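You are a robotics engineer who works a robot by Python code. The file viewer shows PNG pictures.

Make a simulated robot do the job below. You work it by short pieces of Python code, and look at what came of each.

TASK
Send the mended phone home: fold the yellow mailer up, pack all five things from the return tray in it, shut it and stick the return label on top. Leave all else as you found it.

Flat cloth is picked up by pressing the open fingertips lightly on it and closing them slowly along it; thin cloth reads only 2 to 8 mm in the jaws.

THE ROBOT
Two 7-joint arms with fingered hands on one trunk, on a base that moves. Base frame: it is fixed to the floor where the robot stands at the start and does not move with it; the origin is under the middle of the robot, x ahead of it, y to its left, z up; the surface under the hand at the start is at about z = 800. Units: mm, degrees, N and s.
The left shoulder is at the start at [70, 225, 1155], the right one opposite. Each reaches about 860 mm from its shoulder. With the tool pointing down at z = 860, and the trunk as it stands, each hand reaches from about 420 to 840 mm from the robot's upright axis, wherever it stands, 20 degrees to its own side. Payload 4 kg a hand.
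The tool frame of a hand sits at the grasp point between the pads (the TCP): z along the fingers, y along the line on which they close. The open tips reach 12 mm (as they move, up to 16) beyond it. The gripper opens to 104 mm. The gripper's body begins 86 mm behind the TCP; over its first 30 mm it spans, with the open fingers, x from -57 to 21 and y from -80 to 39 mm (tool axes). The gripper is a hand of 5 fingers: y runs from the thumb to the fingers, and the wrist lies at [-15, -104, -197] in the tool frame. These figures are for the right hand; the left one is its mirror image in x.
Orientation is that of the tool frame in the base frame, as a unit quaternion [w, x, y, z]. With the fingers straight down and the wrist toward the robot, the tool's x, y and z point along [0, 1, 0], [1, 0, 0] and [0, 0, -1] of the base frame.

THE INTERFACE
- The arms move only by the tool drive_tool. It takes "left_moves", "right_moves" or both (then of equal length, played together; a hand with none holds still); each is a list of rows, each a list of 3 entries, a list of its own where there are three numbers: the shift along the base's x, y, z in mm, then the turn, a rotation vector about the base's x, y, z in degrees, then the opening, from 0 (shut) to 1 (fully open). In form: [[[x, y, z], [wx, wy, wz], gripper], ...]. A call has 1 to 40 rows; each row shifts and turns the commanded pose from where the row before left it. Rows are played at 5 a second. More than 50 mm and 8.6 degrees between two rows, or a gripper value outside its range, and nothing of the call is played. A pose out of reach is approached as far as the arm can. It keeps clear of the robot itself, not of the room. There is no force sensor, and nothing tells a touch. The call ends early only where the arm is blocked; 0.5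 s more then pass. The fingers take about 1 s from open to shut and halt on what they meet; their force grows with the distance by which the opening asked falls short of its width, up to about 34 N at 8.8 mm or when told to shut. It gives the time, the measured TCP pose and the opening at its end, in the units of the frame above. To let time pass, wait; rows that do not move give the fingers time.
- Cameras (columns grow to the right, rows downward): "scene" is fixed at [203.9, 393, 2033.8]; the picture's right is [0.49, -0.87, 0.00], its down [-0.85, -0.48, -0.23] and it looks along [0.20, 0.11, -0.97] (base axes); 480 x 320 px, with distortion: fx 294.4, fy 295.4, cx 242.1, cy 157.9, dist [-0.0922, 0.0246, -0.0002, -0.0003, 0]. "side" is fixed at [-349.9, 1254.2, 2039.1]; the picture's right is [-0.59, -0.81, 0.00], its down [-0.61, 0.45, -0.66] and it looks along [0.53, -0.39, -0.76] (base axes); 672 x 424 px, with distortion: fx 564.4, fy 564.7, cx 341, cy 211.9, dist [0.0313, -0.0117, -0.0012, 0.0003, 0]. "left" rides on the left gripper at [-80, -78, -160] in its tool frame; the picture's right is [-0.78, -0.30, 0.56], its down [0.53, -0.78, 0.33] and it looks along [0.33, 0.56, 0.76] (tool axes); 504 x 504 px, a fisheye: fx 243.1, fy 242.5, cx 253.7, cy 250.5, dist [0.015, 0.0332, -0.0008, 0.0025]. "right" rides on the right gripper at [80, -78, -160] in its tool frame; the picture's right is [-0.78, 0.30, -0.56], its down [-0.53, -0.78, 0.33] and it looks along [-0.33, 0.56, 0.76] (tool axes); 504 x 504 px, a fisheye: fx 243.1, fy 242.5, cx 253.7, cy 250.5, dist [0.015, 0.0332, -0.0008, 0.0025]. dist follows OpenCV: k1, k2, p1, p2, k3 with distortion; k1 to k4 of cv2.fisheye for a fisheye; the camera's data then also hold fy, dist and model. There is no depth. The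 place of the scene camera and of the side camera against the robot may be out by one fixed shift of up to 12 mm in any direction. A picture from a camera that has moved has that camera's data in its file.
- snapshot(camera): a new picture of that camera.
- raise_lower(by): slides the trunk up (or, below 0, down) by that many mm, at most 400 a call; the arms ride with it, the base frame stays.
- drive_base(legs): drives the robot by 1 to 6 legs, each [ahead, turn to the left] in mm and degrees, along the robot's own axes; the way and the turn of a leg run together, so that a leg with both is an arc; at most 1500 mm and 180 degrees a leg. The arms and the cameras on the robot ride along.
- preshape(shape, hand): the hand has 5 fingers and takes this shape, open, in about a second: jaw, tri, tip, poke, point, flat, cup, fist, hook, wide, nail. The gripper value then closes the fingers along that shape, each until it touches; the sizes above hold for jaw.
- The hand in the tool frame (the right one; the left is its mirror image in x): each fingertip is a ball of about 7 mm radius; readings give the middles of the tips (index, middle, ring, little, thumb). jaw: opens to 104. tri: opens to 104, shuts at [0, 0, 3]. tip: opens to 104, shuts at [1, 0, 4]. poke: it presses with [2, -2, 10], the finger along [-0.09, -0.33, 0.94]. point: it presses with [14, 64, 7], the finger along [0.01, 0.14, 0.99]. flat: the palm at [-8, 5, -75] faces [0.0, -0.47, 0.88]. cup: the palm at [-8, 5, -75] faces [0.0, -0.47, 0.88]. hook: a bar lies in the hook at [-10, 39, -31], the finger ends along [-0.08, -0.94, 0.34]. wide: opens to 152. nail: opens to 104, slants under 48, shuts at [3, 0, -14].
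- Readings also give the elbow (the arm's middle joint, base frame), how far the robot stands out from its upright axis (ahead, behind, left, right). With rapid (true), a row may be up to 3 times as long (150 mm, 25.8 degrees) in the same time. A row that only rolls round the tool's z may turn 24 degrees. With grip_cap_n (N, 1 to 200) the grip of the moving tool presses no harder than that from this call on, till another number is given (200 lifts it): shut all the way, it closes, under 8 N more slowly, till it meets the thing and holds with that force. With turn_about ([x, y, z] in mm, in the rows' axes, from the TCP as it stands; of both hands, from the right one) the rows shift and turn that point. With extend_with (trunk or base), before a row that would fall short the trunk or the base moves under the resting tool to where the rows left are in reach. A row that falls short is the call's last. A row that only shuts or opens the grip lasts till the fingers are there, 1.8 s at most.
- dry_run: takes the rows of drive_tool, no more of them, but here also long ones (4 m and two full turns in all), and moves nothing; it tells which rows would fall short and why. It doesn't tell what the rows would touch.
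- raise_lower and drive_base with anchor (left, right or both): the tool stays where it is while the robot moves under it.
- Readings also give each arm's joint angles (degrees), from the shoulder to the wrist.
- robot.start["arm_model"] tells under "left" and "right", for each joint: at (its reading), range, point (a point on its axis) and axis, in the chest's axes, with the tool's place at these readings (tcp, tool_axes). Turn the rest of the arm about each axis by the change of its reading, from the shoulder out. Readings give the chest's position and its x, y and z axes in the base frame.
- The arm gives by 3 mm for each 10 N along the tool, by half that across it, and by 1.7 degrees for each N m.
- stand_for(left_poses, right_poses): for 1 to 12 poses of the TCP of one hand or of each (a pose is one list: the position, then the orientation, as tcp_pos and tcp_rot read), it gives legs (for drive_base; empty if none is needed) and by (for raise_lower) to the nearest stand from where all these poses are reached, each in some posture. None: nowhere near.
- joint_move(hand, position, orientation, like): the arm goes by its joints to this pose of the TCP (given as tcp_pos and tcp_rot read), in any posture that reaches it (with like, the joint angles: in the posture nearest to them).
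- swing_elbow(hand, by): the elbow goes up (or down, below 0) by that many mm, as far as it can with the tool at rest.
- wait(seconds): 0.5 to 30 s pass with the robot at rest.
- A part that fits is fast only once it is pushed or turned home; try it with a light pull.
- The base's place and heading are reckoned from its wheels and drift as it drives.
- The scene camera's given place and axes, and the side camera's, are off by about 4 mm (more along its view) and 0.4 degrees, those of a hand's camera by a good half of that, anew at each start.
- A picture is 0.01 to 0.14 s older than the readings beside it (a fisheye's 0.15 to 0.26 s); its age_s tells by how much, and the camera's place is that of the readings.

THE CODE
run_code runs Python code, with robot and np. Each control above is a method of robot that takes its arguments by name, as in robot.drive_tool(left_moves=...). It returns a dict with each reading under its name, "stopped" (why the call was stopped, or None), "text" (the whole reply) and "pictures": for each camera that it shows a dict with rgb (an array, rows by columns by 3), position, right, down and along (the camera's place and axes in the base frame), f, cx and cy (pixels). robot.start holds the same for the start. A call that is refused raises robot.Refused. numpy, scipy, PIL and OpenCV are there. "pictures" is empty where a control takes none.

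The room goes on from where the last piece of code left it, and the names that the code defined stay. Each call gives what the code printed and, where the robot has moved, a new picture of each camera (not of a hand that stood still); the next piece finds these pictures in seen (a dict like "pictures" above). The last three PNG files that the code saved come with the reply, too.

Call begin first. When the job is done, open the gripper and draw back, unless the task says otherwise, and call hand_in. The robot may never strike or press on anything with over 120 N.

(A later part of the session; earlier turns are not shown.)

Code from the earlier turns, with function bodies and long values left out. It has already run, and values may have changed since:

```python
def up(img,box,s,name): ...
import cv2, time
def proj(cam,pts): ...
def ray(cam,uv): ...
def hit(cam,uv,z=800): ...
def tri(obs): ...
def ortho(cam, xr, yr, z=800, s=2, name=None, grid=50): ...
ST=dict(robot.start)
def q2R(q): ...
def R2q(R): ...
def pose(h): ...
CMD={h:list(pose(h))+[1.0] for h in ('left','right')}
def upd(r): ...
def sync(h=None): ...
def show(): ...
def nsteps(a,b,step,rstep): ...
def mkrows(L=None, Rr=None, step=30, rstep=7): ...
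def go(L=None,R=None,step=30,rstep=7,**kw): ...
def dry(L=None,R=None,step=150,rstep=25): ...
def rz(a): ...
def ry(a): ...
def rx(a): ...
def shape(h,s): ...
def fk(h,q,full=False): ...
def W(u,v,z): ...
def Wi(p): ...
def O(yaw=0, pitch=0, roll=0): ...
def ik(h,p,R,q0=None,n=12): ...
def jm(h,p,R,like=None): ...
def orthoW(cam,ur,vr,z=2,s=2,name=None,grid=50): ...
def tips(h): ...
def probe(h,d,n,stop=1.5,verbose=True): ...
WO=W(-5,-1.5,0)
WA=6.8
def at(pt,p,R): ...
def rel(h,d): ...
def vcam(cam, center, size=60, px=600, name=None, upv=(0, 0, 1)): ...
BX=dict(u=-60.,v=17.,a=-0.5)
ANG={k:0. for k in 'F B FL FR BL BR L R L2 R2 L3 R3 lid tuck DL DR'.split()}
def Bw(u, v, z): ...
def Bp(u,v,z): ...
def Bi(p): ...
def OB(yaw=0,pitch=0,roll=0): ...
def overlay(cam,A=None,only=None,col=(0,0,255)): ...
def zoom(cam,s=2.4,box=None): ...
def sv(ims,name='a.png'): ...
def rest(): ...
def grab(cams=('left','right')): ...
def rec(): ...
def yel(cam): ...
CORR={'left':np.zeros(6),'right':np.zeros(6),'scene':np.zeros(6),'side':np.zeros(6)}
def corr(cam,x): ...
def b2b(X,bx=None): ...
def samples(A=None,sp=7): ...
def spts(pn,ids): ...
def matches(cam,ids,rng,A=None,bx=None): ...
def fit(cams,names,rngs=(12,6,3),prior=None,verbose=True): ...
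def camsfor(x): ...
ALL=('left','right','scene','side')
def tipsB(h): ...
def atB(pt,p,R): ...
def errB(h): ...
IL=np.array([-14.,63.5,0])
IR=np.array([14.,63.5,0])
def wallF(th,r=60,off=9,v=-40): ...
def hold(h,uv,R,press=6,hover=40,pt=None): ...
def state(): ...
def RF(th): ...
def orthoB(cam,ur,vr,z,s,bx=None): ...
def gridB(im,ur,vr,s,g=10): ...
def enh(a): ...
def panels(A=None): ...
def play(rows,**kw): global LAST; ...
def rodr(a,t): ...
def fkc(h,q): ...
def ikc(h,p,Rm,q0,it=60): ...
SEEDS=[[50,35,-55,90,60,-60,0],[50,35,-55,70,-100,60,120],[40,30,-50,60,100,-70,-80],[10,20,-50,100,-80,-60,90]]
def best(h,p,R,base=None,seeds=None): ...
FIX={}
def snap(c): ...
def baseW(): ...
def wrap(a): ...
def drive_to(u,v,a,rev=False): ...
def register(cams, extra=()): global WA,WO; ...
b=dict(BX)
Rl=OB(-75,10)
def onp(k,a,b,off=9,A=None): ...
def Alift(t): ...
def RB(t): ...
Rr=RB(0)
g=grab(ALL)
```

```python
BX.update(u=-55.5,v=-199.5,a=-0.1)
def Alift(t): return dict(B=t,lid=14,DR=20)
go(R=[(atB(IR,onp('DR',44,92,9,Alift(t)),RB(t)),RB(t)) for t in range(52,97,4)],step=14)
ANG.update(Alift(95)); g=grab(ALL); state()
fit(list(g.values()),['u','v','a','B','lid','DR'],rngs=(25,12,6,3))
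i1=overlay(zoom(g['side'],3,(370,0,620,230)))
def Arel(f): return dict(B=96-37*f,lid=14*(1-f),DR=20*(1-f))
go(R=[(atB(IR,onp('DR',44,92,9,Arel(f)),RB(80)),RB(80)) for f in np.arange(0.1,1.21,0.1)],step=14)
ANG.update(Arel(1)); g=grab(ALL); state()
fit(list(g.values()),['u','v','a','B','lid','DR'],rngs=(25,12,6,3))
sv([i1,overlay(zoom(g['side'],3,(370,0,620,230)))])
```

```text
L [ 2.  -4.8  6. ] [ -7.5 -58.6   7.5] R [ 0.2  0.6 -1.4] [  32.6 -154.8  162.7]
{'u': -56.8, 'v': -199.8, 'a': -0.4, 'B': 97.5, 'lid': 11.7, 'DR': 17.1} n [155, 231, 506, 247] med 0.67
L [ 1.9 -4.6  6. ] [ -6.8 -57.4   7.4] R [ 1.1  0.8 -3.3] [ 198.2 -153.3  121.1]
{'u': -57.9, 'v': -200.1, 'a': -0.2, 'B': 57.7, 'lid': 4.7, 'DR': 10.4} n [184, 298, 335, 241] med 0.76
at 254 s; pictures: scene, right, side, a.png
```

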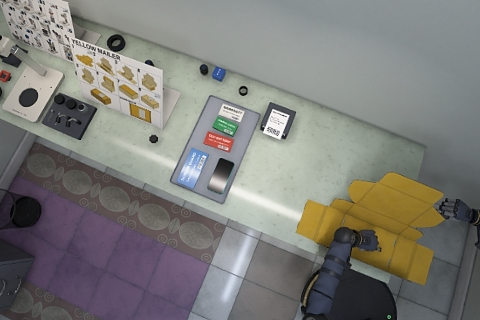

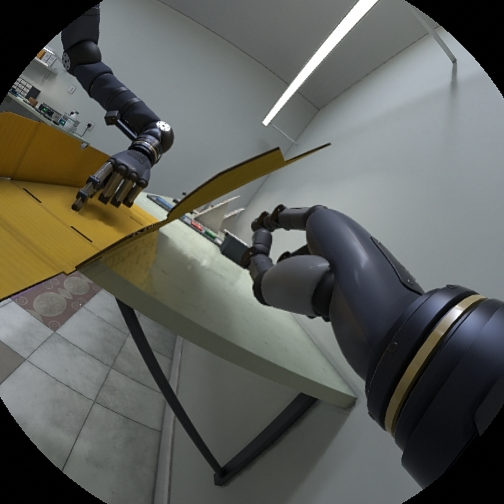

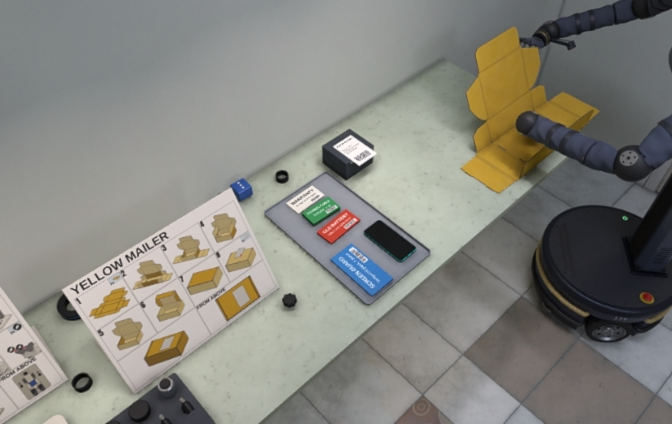

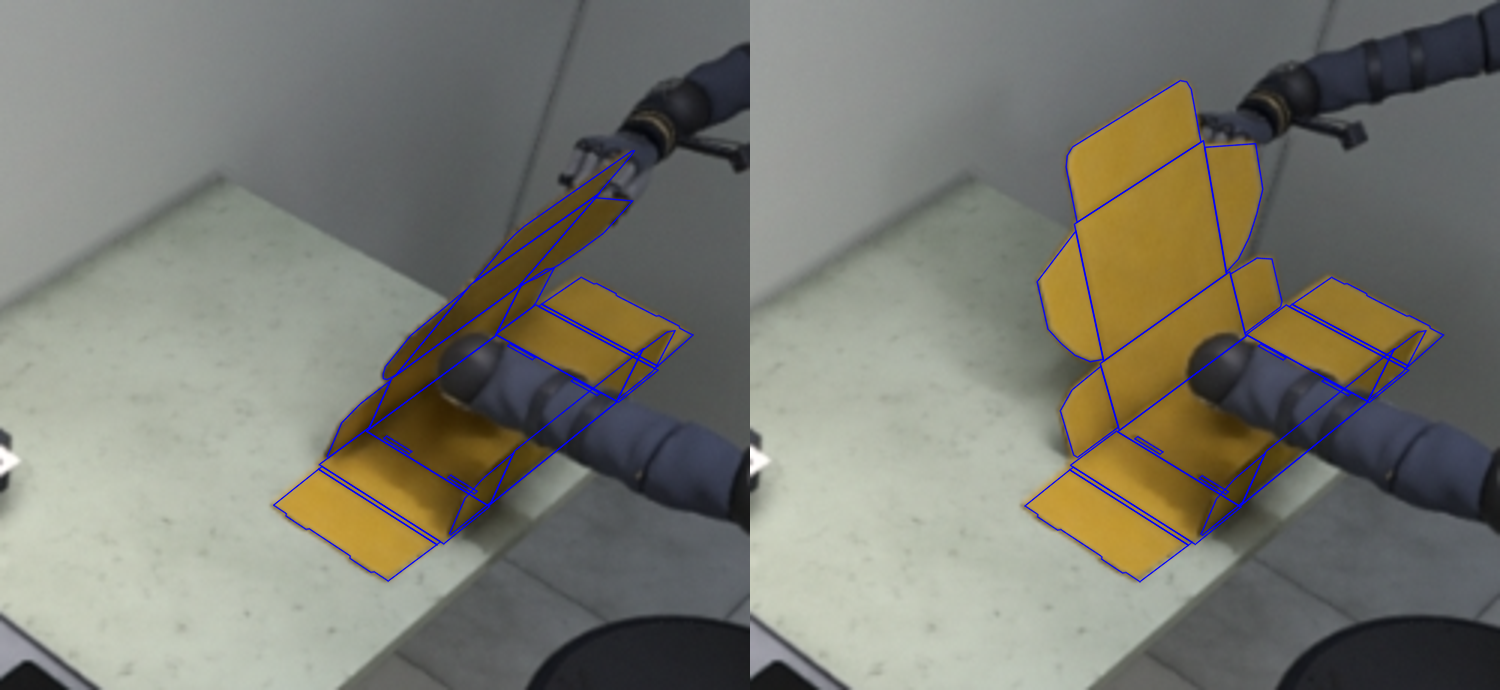

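```python
go(L=[(rel('left',[0,0,15]),),(rel('left',[0,0,130]),)])
g=grab(ALL); fit(list(g.values()),['u','v','a','B','lid','DR','F'])
Rl=OB(-35,25)
wl=[(atB(IL,(-105,-70,130),Rl),Rl),(atB(IL,(-105,-80,40),Rl),Rl),(atB(IL,(-95,-80,14),Rl),Rl)]
dry(L=wl)
def RB(t): return OB(118,48-12*min(max(t-80,0)/50,1))
def pb(t,off=9): return onp('lid',16,-85,off,dict(B=t,lid=5))
Rr=RB(58)
wr=[(atB(IR,(215,-190,100),Rr),Rr),(atB(IR,pb(58,35),Rr),Rr),(atB(IR,pb(58,14),Rr),Rr)]
print(pb(58,35),pb(58),pb(130))
dry(R=wr+[(atB(IR,pb(t),RB(t)),RB(t)) for t in (90,135)])
```

```text
{'u': -57.3, 'v': -199.5, 'a': -0.2, 'B': 58.5, 'lid': 3.7, 'DR': 11.0, 'F': 89.4} n [211, 343, 322, 212] med 0.60
every row is in reach
left fingertips at the last pose, as now bent (base frame): [[306.0, -192.0, 812.0], [241.0, -129.0, 835.0], [243.0, -113.0, 839.0], [248.0, -102.0, 842.0], [268.0, -176.0, 823.0]]
[158.3 -85.   66.9] [135.1 -85.   78.7] [ 22.3 -85.   79.7]
every row is in reach
right fingertips at the last pose, as now bent (base frame): [[417.0, -184.0, 873.0], [488.0, -246.0, 878.0], [503.0, -241.0, 881.0], [515.0, -237.0, 884.0], [437.0, -221.0, 875.0]]
at 256 s; pictures: scene, left, side
```

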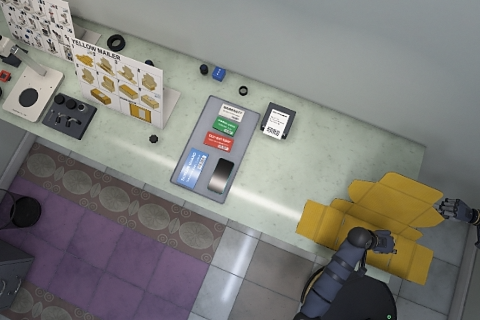

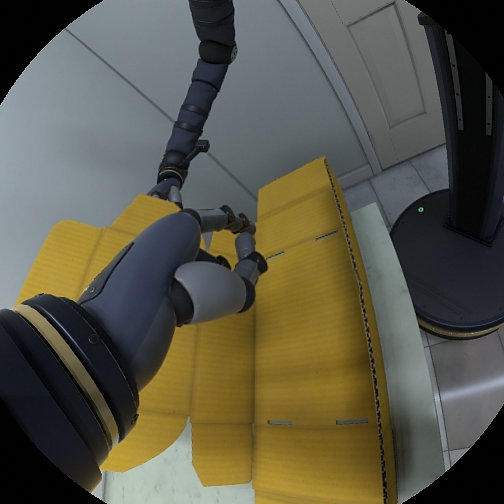

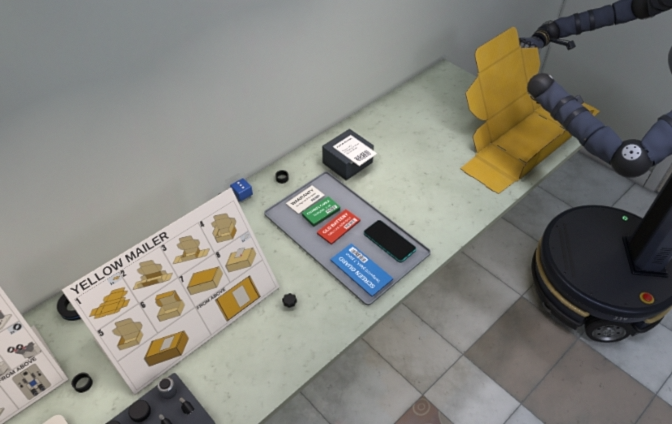

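```python
go(L=wl,R=wr,step=22)
go(L=(atB(IL,(-88,-82,11),Rl),),step=4)
state()
go(R=[(atB(IR,pb(t),RB(t)),RB(t)) for t in range(58,104,5)],step=10)
ANG.update(B=98,lid=5,DR=10); g=grab(ALL); state()
fit(list(g.values()),['u','v','a','B','lid'],rngs=(25,12,6,3))
sv([overlay(zoom(g['right'],1.4)),overlay(zoom(g['side'],3,(370,0,620,230)))])
```

```text
L [ 1.6 -0.7 -2.5] [-88.1 -82.5   8.2] R [ 0.8  2.  -0.4] [140.7 -83.1  75.5]
L [ 1.4 -0.7 -1. ] [-87.3 -80.9   8.2] R [-0.   1.5 -0.5] [ 64.4 -84.3  95.4]
{'u': -57.5, 'v': -202.1, 'a': -0.4, 'B': 98.7, 'lid': 9.7} n [93, 223, 518, 267] med 0.73
at 264 s; pictures: scene, right, left, side, a.png
```

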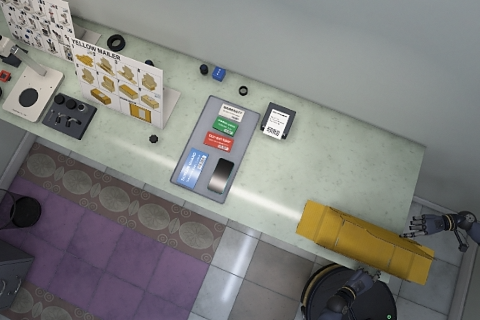

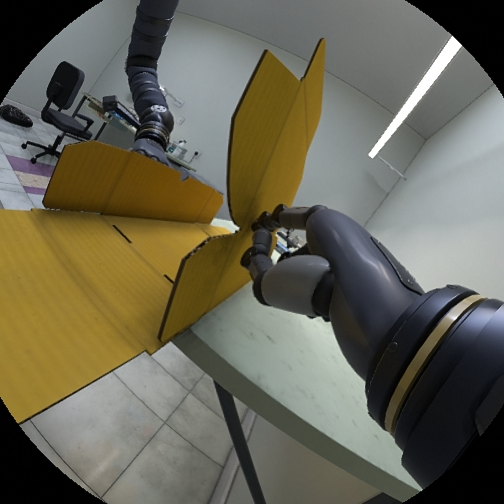

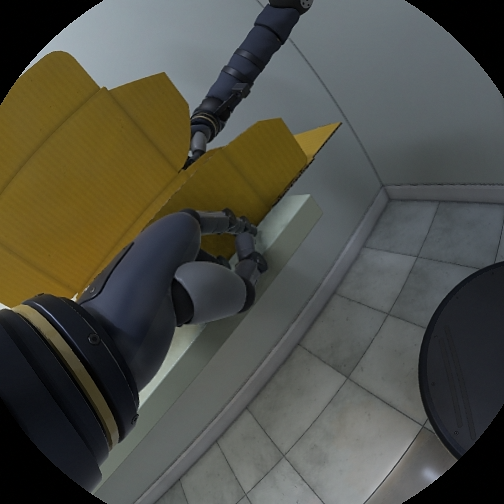

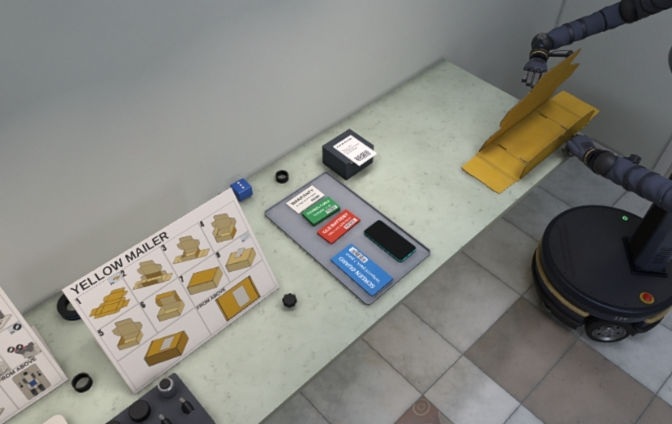

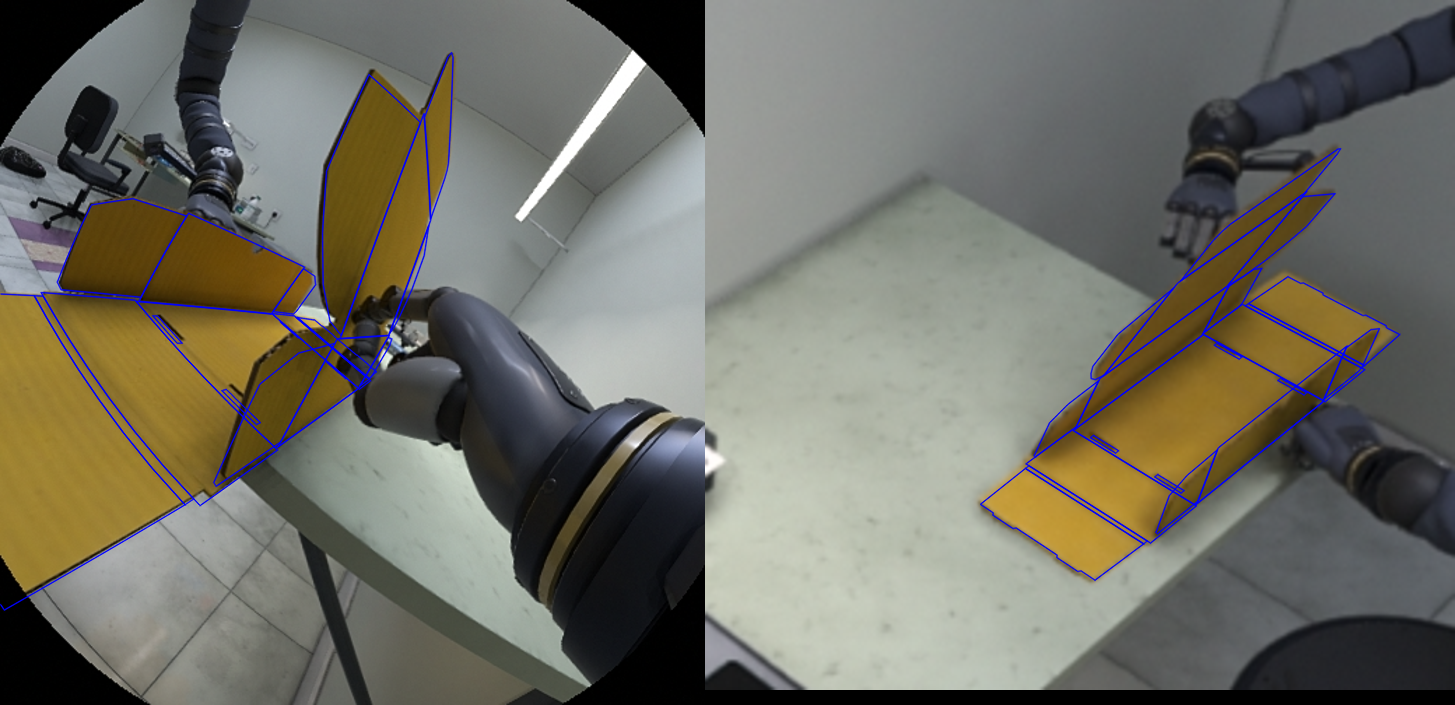

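```python
def pb(t,off=9): return onp('lid',16,-85,off,dict(B=t,lid=8))
go(R=[(atB(IR,pb(t),RB(t)),RB(t)) for t in range(105,133,4)],step=10)
ANG.update(B=126,lid=10); g=grab(ALL); state()
fit(list(g.values()),['u','v','a','B','lid'],rngs=(25,12,6,3))
i1=overlay(zoom(g['right'],1.4))
go(R=[(atB(IR,pb(t),RB(t)),RB(t)) for t in range(124,66,-7)],step=10)
ANG.update(B=88,lid=5); g=grab(ALL); state()
fit(list(g.values()),['u','v','a','B','lid','F'],rngs=(25,12,6,3))
sv([i1,overlay(zoom(g['right'],1.4))])
```

```text
L [ 0.9 -0.5 -1.1] [-87.1 -80.    9.5] R [ 1.2  1.9 -2. ] [ 25.3 -84.1  77.2]
{'u': -53.1, 'v': -204.9, 'a': -1.4, 'B': 115.4, 'lid': 27.6} n [52, 113, 288, 406] med 0.96
L [ 1.5 -0.3 -1.1] [-90.2 -78.    9. ] R [ 0.2  2.4 -1. ] [120.2 -83.4  87.1]
{'u': -51.6, 'v': -201.8, 'a': -1.8, 'B': 91.0, 'lid': 2.3, 'F': 86.4} n [111, 213, 340, 243] med 0.36
at 271 s; pictures: scene, right, side, a.png
```

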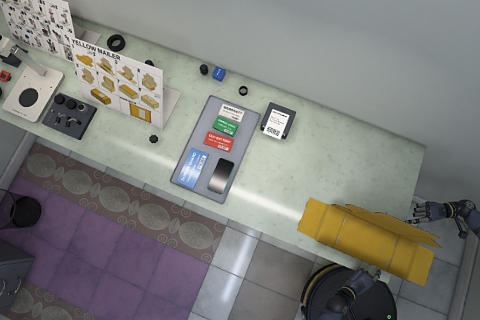

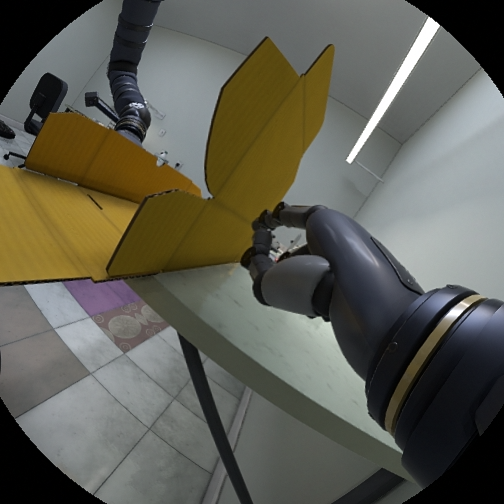

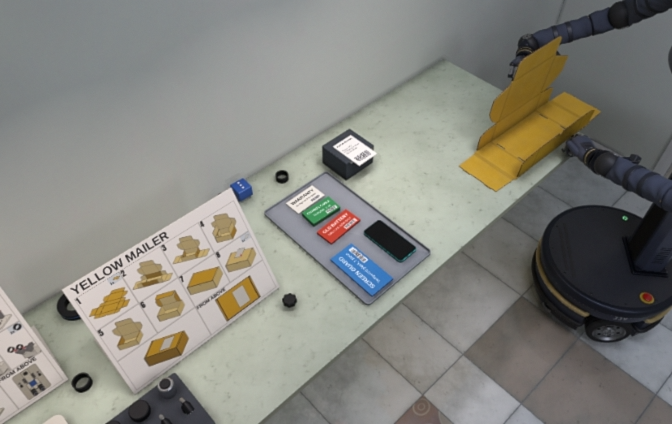

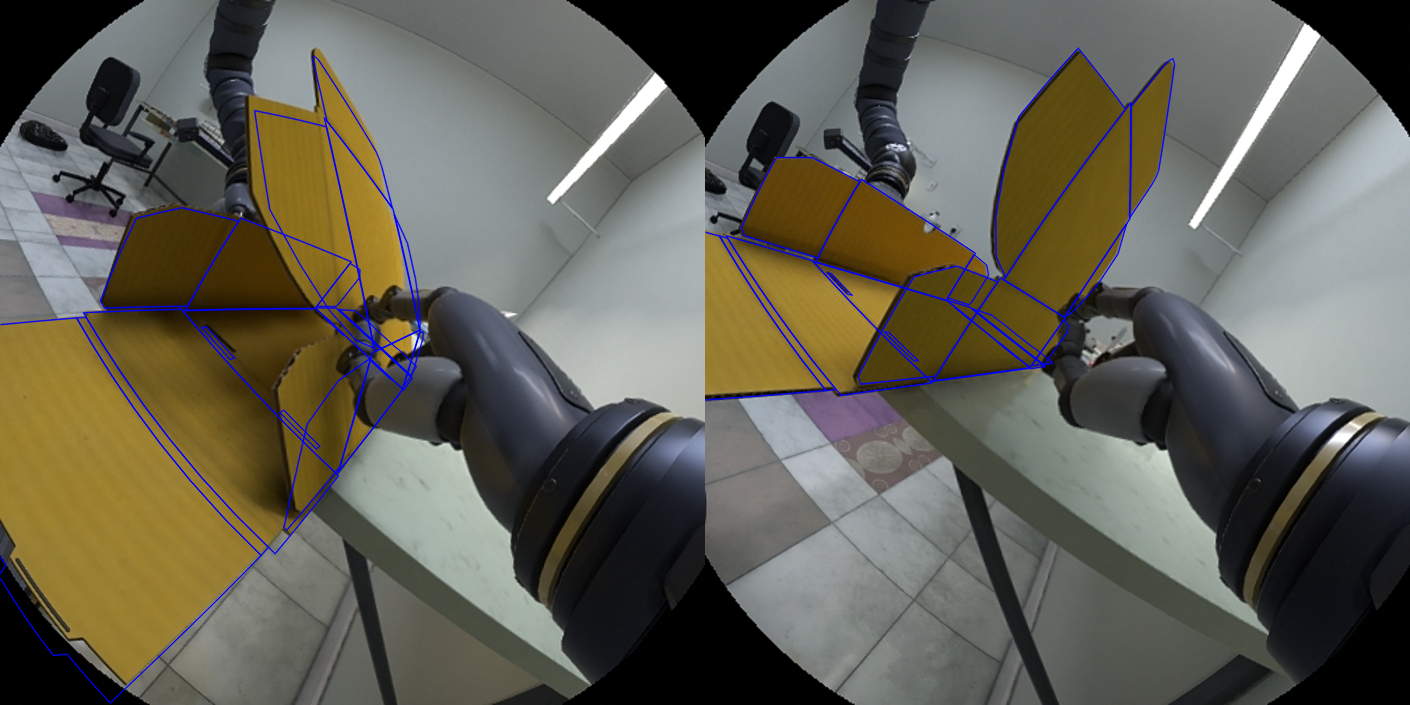

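```python
def seg(a,b,r,n=3): return [(np.array(a)+(np.array(b)-np.array(a))*t,r) for t in np.linspace(0,1,n)]
BODY=[(np.array([80,-78,-160.]),26),(np.array([-15,-104,-197.]),45),(np.array([-15,-65,-142.]),40)]+seg((30,-75,-158),(70,-78,-160),9)
for x in (6,-11,-28,-44): BODY+=seg((x,27,-80),(x*.6-7,-35,-118),13,4)
def handmodel(shape,w=0):
    if shape=='point':
        S=seg((14,64,0),(12,54,-42),8,4)+seg((12,54,-42),(8,28,-80),9,4)
        for x,y,z in ((-9,29,-30),(-25,27,-33),(-39,20,-42)): S+=seg((x,y,z),(x,y-27,z),8)+seg((x,y,z),(x,27,-80),8)+seg((x,y-27,z),(x,-8,z-22),8,2)
        S+=seg((18,32,-27),(20,6,-22),9)+seg((20,6,-22),(18,-10,-52),10)+seg((16,-12,-56),(6,-30,-90),17)
    else:
        S=[]; y=8+w/2
        for x,z in ((6,3),(-11,4),(-28,0),(-43,-15)):
            pip=(x,min(54,38+w*.17),-38+z); S+=seg((x,y,z),pip,8,4)+seg(pip,(x,28,-80),9,4)
        ip=(0,-y-12+w*.08,-20); mc=(2,-28-w*.25,-45)
        S+=seg((0,-y,2),ip,9)+seg(ip,mc,10)+seg(mc,(0,-38,-90),16,4)
    return S+BODY
def dpoly(P_,poly):
    n=np.cross(poly[1]-poly[0],poly[-1]-poly[0]); 
    if np.linalg.norm(n)<1e-6: n=np.cross(poly[2]-poly[0],poly[-1]-poly[0])
    n=n/np.linalg.norm(n); e1=(poly[1]-poly[0])/np.linalg.norm(poly[1]-poly[0]); e2=np.cross(n,e1)
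    c=np.stack([(poly-poly[0])@e1,(poly-poly[0])@e2],1).astype(np.float32); d=P_-poly[0]
    o=np.array([max(0,-cv2.pointPolygonTest(c,(float(x@e1),float(x@e2)),True)) for x in d])
    return np.hypot(o,d@n)-1.5
def clear(h,p,R,A=None,shape='point',w=0,skip=0,thr=6):
    S=handmodel(shape,w)[skip:]; C=np.array([s[0] for s in S],float); r=np.array([s[1] for s in S])
    if h=='left': C[:,0]*=-1
    Pb=np.array([Bi(x) for x in p+R.apply(C)]); out={}
    for k,poly in panels(A)[0].items():
        if k.startswith('slot'): continue
        d=dpoly(Pb,poly)-r; i=np.argmin(d)
        if d[i]<thr: out[k]=(round(float(d[i])),[int(x) for x in C[i]])
    Pw=np.array([Wi(x) for x in p+R.apply(C)]); on=(Pw[:,0]>-173-r)&(Pw[:,1]>-333-r)
    if on.any() and (Pw[on,2]-r[on]).min()<thr: out['table']=round(float((Pw[on,2]-r[on]).min()))
    return out
ANG.update(BR=0,BL=0,FR=0,FL=0)
def earF(t,s=1):
    R=OB(s*(35+60*min(t/120,1)),40); return atB(IR if s==1 else IL,onp('FR' if s==1 else 'FL',55,46,9,{'FR':t,'FL':t}),R),R
def earB(t,s=1):
    R=OB(s*(122-52*min(t/120,1)),45); return atB(IR if s==1 else IL,onp('BR' if s==1 else 'BL',55,46,9,{'BR':t,'BL':t}),R),R
for t in (0,30,60,90,110,135):
    print(t,clear('right',*earF(t),A={'FR':t},skip=1),clear('right',*earB(t),A={'FR':90,'BR':t},skip=1))
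Rl=OB(-80,8)
print(clear('left',atB(IL,(-12,-25,9),Rl),Rl,{'FR':135,'BR':135},skip=1))
```

```text
0 {} {}
30 {} {}
60 {} {}
90 {} {}
110 {} {}
135 {} {}
{}
at 271 s; pictures: none, as the robot has not moved
```

```python
Rr=earF(0)[1]
wl=[(atB(IL,(-110,-70,30),CMD['left'][1]),),(atB(IL,(-110,-60,150),OB(-50,15)),OB(-50,15)),(atB(IL,(-12,-25,150),Rl),Rl)]
wr=[(atB(IR,(150,-230,90),RB(70)),),(atB(IR,(60,-300,110),OB(85,40)),OB(85,40)),(atB(IR,(-100,-260,110),OB(45,40)),OB(45,40)),(atB(IR,(-118,-170,55),Rr),Rr)]
dry(L=wl); dry(R=wr+[earF(0),earF(60),earF(135)])
```

```text
every row is in reach
left fingertips at the last pose, as now bent (base frame): [[388.0, -129.0, 948.0], [392.0, -50.0, 995.0], [406.0, -42.0, 1001.0], [417.0, -39.0, 1005.0], [375.0, -97.0, 971.0]]
right hand would fall short: row 6 (row 6: the arm would meet the robot's body; short by 38.0 mm and 3.0 degrees; another posture of the arm reaches the last pose; with extend_with the robot looks for a place from which the rows are in reach)
right fingertips at the last pose, as now bent (base frame): [[369.0, -191.0, 850.0], [407.0, -275.0, 848.0], [423.0, -278.0, 851.0], [436.0, -279.0, 853.0], [372.0, -231.0, 848.0]]
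at 271 s; pictures: scene, side
```

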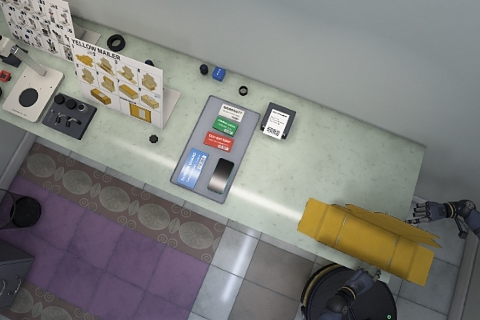

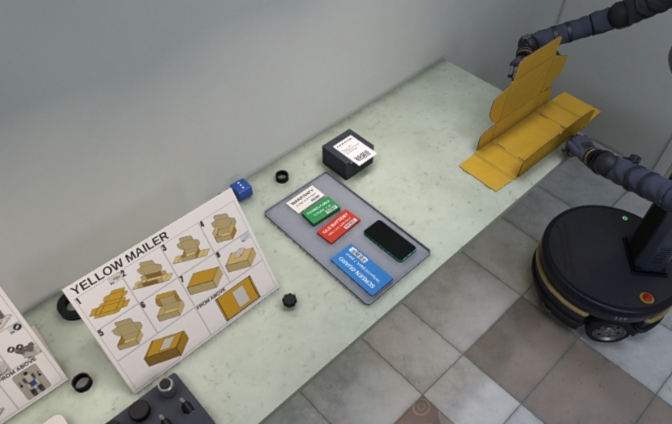

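```python
def earF(t,s=1):
    R=OB(s*(68+27*min(t/90,1)),40); return atB(IR if s==1 else IL,onp('FR' if s==1 else 'FL',55,46,9,{'FR':t,'FL':t}),R),R
for t in (0,30,60,90,135): print(t,clear('right',*earF(t),A={'FR':t,'BR':90},skip=1),clear('right',*earB(t),A={'BR':t},skip=1))
go(L=wl)
hold('left',(-12,-25),Rl,7,100)
go(R=[(atB(IR,(135,-165,65),earB(0)[1]),earB(0)[1]),(atB(IR,(100,-171,48),earB(0)[1]),)])
go(R=[earB(t) for t in range(0,133,11)],step=12)
ANG.update(BR=128); g=grab(ALL); state()
i1=overlay(zoom(g['left'],1.4))
go(R=[earB(t) for t in range(120,59,-12)],step=12)
ANG.update(BR=90); g=grab(ALL); state()
fit(list(g.values()),['u','v','a','B','lid','BR'],rngs=(12,6,3))
sv([i1,overlay(zoom(g['left'],1.4))]); sv([overlay(zoom(g['right'],1.4)),overlay(zoom(g['scene'],4,(290,160,450,310)))],'b.png')
```

```text
0 {'FR': (2, [13, 60, -14])} {}
30 {} {}
60 {} {}
90 {} {}
135 {'BR': (4, [-25, 27, -33])} {}
L [ 1.4 -1.6  4.2] [-10.7 -25.5   7.2] R [ 0.1  3.  -2.6] [ 30.3 -86.   42.8]
L [ 1.8 -2.3  3.7] [-10.2 -26.3   7.5] R [ 1.1  1.3 -2.5] [  34.8 -151.    43.8]
{'u': -61.2, 'v': -195.5, 'a': -0.7, 'B': 79.2, 'lid': 1.3, 'BR': 96.6} n [170, 211, 321, 246] med 0.59
at 286 s; pictures: scene, right, left, side, a.png, b.png
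```

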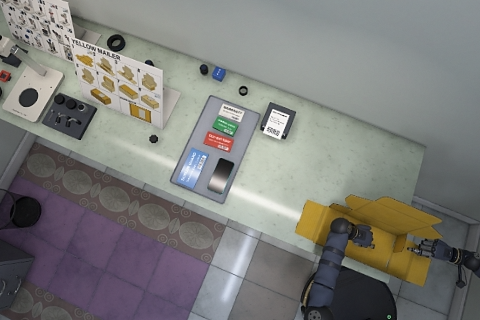

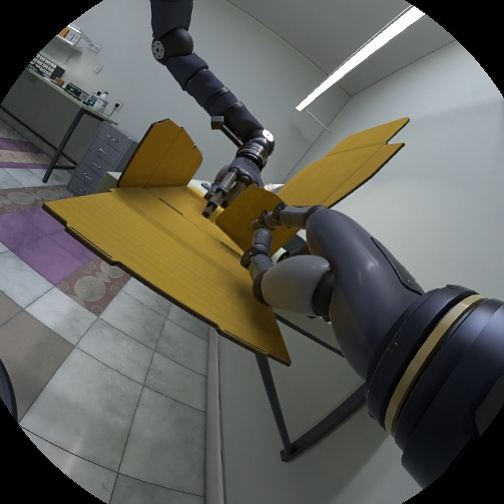

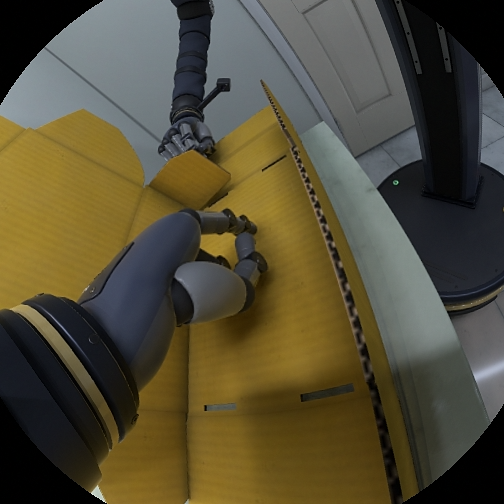

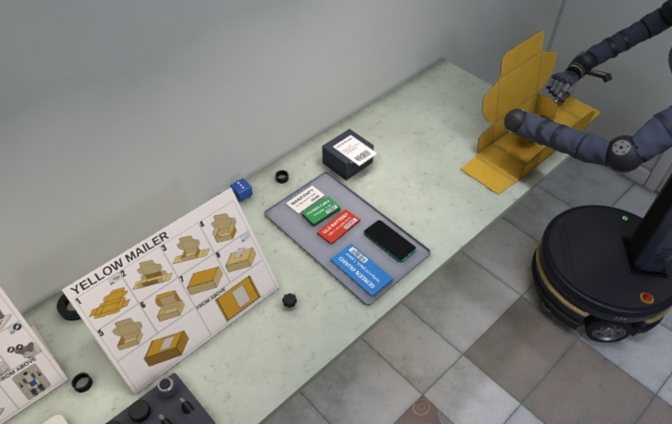

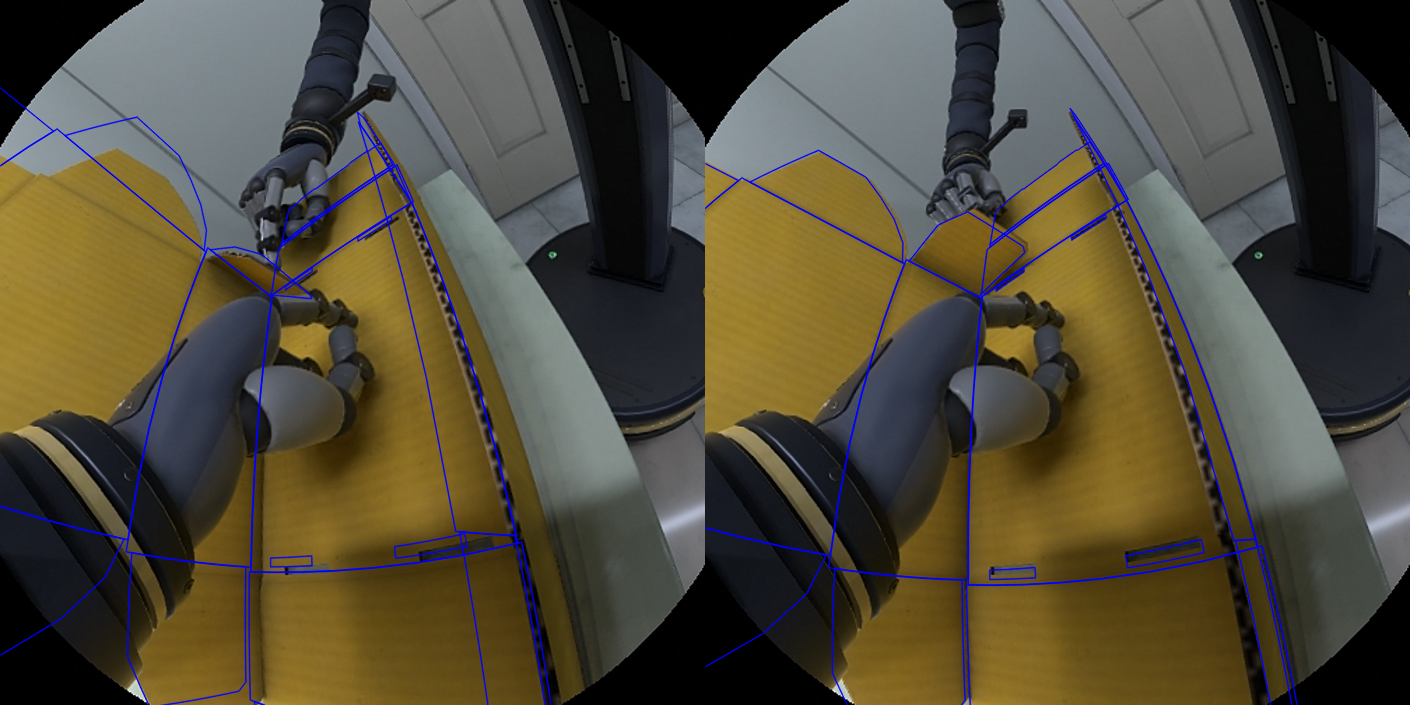

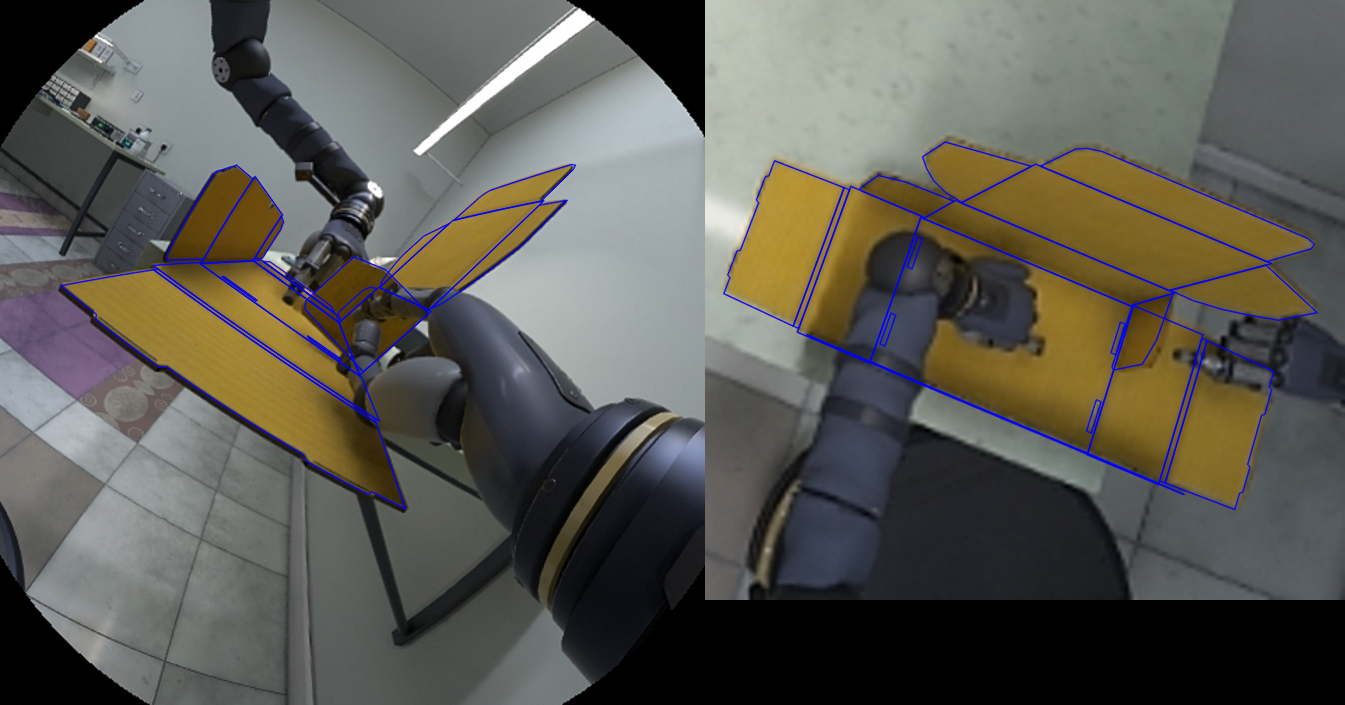

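```python
Rl=OB(-90,8)
for u in (4,8,12): print(u,clear('left',atB(IL,(u,-35,9),Rl),Rl,{'F':139,'FR':0},skip=1,thr=10))
def pF(t,off=9):
    R=OB(55,38); return atB(IR,onp('F',57,-60,off,{'F':t}),R),R
for t in (86,110,142): print(t,clear('right',*pF(t),A={'F':t,'FR':0},skip=1))
R_=OB(70,40)
wr=[(atB(IR,(30,-230,70),CMD['right'][1]),),(atB(IR,(-60,-250,110),R_),R_),(atB(IR,(-115,-215,70),R_),R_),(atB(IR,(-115,-140,65),R_),R_),pF(86,22)]
dry(R=wr+[pF(86),pF(140)])
```

```text
4 {'floor': (10, [-20, 6, -22]), 'F': (2, [-16, -12, -56])}
8 {'floor': (10, [-20, 6, -22]), 'F': (6, [-16, -12, -56])}
12 {'floor': (10, [-20, 6, -22]), 'B': (9, [44, 27, -80]), 'lid': (9, [44, 27, -80])}
86 {'F': (-2, [-25, 27, -33]), 'FR': (-9, [-39, 20, -42])}
110 {'F': (-1, [-25, 27, -33]), 'FR': (-7, [-39, 20, -42])}
142 {'F': (2, [-25, 27, -33]), 'FR': (-7, [-39, -7, -42])}
every row is in reach
right fingertips at the last pose, as now bent (base frame): [[354.0, -162.0, 843.0], [330.0, -252.0, 845.0], [341.0, -264.0, 848.0], [350.0, -273.0, 851.0], [330.0, -196.0, 844.0]]
at 286 s; pictures: scene, side
```

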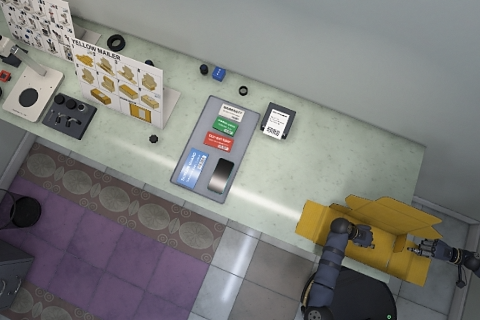

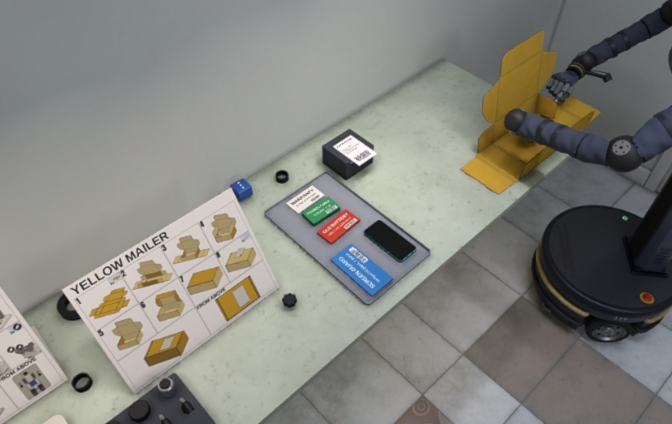

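```python
def pF(t,off=9):
    R=OB(38,30); return atB(IR,onp('F',57,-18,off,{'F':t}),R),R
for t in (86,110,142): print(t,clear('right',*pF(t),A={'F':t,'FR':0},skip=1))
R_=OB(70,35)
wr=[(atB(IR,(30,-230,70),CMD['right'][1]),),(atB(IR,(-50,-220,140),R_),R_),(atB(IR,(-95,-120,140),R_),R_),(atB(IR,(-103,-25,125),pF(86)[1]),pF(86)[1]),pF(86,22)]
dry(R=wr+[pF(86),pF(140)])
```

```text
86 {'F': (6, [13, 60, -14])}
110 {}
142 {}
every row is in reach
right fingertips at the last pose, as now bent (base frame): [[349.0, -120.0, 843.0], [301.0, -198.0, 858.0], [308.0, -213.0, 862.0], [314.0, -223.0, 865.0], [317.0, -145.0, 850.0]]
at 286 s; pictures: scene, side
```

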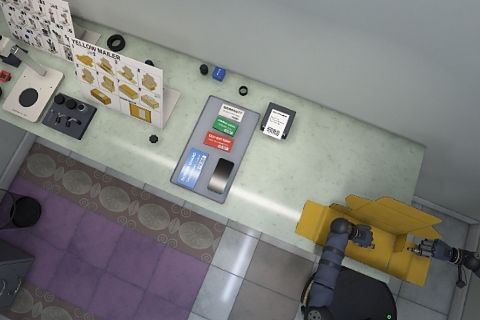

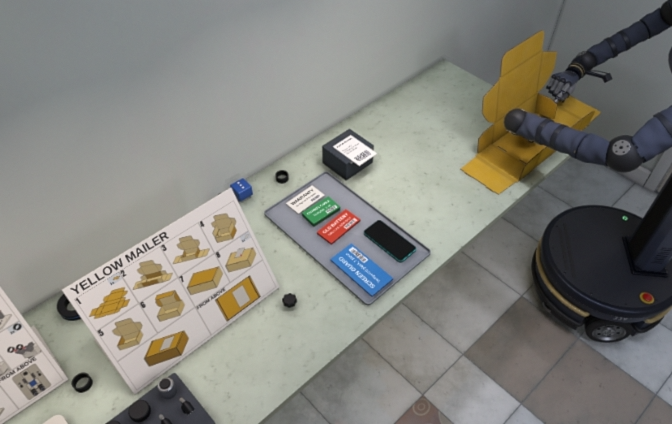

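```python
go(L=(rel('left',[0,0,20]),)); hold('left',(10,-35),Rl,9,24)
go(R=wr)
go(R=[pF(t) for t in list(range(86,140,8))+[141]],step=10)
ANG.update(F=135); g=grab(ALL); state()
fit(list(g.values()),['u','v','a','F'],rngs=(12,6,3))
i1=overlay(zoom(g['left'],1.4))
go(R=[pF(t) for t in range(130,69,-10)],step=10)
ANG.update(F=97); g=grab(ALL); state()
fit(list(g.values()),['u','v','a','F','B'],rngs=(12,6,3))
sv([i1,overlay(zoom(g['left'],1.4))])
```

```text
L [ 1.9 -2.3  5.1] [ 12.8 -36.2   6.1] R [-1.4  2.5 -0.2] [-41.6 -14.6  44.1]
{'u': -60.8, 'v': -194.9, 'a': -0.6, 'F': 135.1} n [99, 209, 246, 269] med 0.47
L [ 2.4 -2.4  5.1] [ 11.8 -36.4   7.2] R [-0.3  1.   0.2] [-107.5  -18.2   51.3]
{'u': -60.4, 'v': -195.9, 'a': -0.7, 'F': 99.8, 'B': 79.0} n [90, 181, 305, 257] med 0.38
at 302 s; pictures: scene, right, left, side, a.png
```

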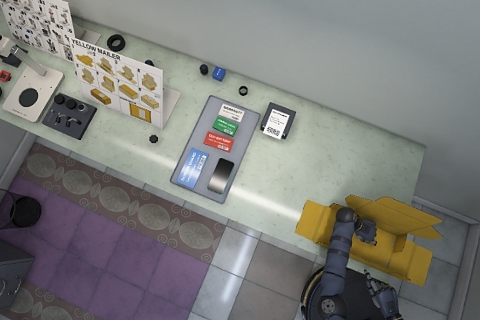

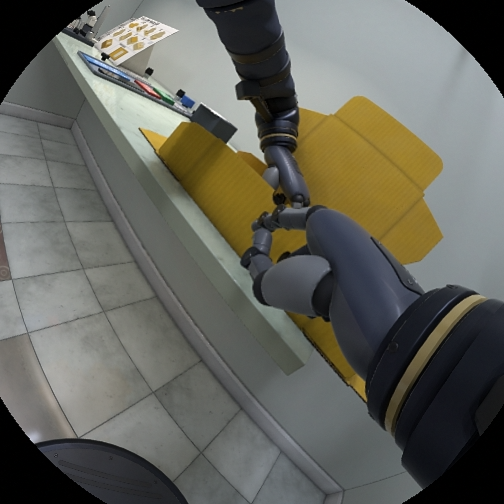

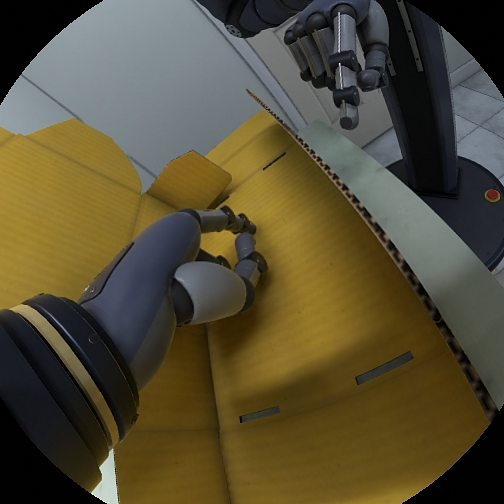

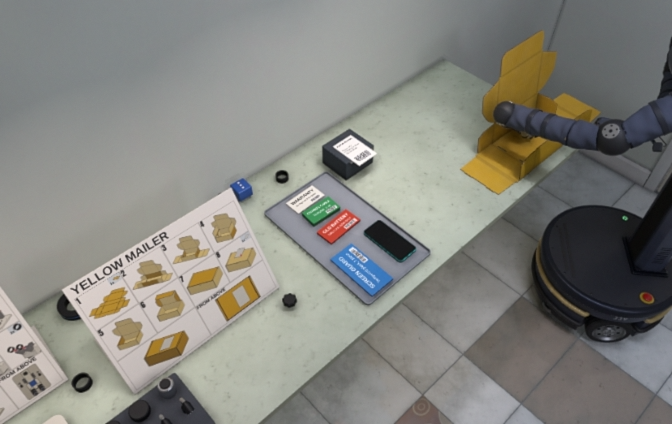

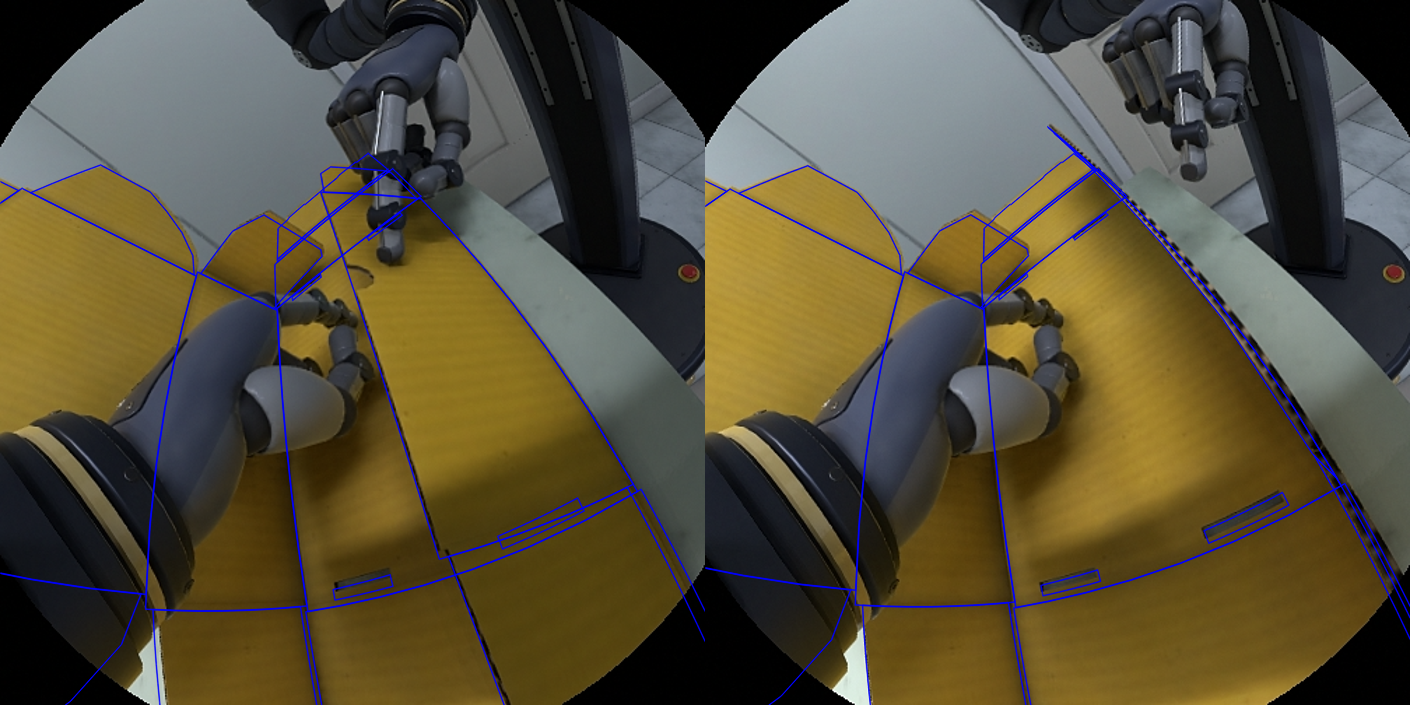

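```python
R_=OB(60,10)
def pin(t,off=-9): return atB(IR,onp('F',66,-70,off,{'F':t}),R_),R_
for t in (112,100,84): print(t,clear('right',*pin(t),A={'F':min(t,100)},skip=1))
R_=OB(88,15)
for t in (112,100,84): print(t,clear('right',*pin(t),A={'F':min(t,100)},skip=1))
R_=OB(100,25)
for t in (112,100,84): print(t,clear('right',*pin(t),A={'F':min(t,100)},skip=1))
```

```text
112 {'F': (-8, [18, 32, -27]), 'FR': (-2, [-9, 2, -30])}
100 {'F': (-5, [13, 60, -14]), 'FR': (1, [-9, 2, -30])}
84 {'F': (-1, [13, 60, -14]), 'FR': (2, [-9, 2, -30])}
112 {'F': (4, [19, 19, -24]), 'FR': (2, [19, -2, -37])}
100 {'F': (-8, [19, 19, -24]), 'FR': (-11, [20, 6, -22])}
84 {'F': (-6, [19, 19, -24]), 'FR': (-10, [20, 6, -22])}
112 {'BR': (0, [-39, 20, -42])}
100 {'F': (0, [18, 32, -27]), 'FR': (2, [18, 32, -27])}
84 {'F': (3, [18, 32, -27]), 'FR': (2, [20, 6, -22])}
at 302 s; pictures: none, as the robot has not moved
```

```python
R_=OB(65,0)
def pin(t,off=-9): return atB(IR,onp('F',67,-75,off,{'F':t}),R_),R_
for t in (112,100,84): print(t,clear('right',*pin(t),A={'F':min(t,100)},skip=1))
wr=[(atB(IR,(-105,-30,110),CMD['right'][1]),),(atB(IR,(-50,-80,110),R_),R_),pin(114)]
dry(R=wr+[pin(84)])
go(R=wr); go(R=[pin(t) for t in (105,95,90,85)],step=5)
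go(R=[pin(100),(atB(IR,(-55,-80,110),R_),)])
ANG.update(F=90); g=grab(ALL); state()
fit(list(g.values()),['u','v','a','F','B'],rngs=(12,6,3))
```

```text
112 {'F': (-4, [19, 19, -24]), 'FR': (-1, [19, 19, -24])}
100 {'F': (-3, [13, 60, -14])}
84 {'F': (1, [13, 60, -14])}
right hand would fall short: row 2, 3, 4, 5 (row 2: the arm would meet the robot's body; short by 21.0 mm and 8.0 degrees; another posture of the arm reaches the last pose; with extend_with the robot looks for a place from which the rows are in reach)
right fingertips at the last pose, as now bent (base frame): [[320.0, -181.0, 868.0], [320.0, -254.0, 925.0], [333.0, -261.0, 931.0], [344.0, -266.0, 935.0], [306.0, -209.0, 894.0]]
{'right hand out of reach, approached as far as the arm can': "row 4 (row 4: the arm would meet the robot's body; short by 3.0 mm and 1.0 degrees)"}
SHORT: ["right hand out of reach, approached as far as the arm can: row 4 (row 4: the arm would meet the robot's body; short by 3.0 mm and 1.0 degrees)"]
{'right hand out of reach, approached as far as the arm can': "row 1 (row 1: the arm would meet the robot's body; short by 5.0 mm and 2.0 degrees)"}
SHORT: ["right hand out of reach, approached as far as the arm can: row 1 (row 1: the arm would meet the robot's body; short by 5.0 mm and 2.0 degrees)"]
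{'right hand out of reach, approached as far as the arm can': "row 1 (row 1: the arm would meet the robot's body; short by 15.0 mm and 6.0 degrees)"}
SHORT: ["right hand out of reach, approached as far as the arm can: row 1 (row 1: the arm would meet the robot's body; short by 15.0 mm and 6.0 degrees)"]
L [ 2.2 -2.7  5.1] [ 11.6 -35.5   6.1] R [0. 0. 0.] [-87.8 -41.4 110.9]
{'u': -60.8, 'v': -195.8, 'a': -0.7, 'F': 88.2, 'B': 79.0} n [63, 254, 295, 251] med 0.40
at 305 s; pictures: scene, right, left, side
```

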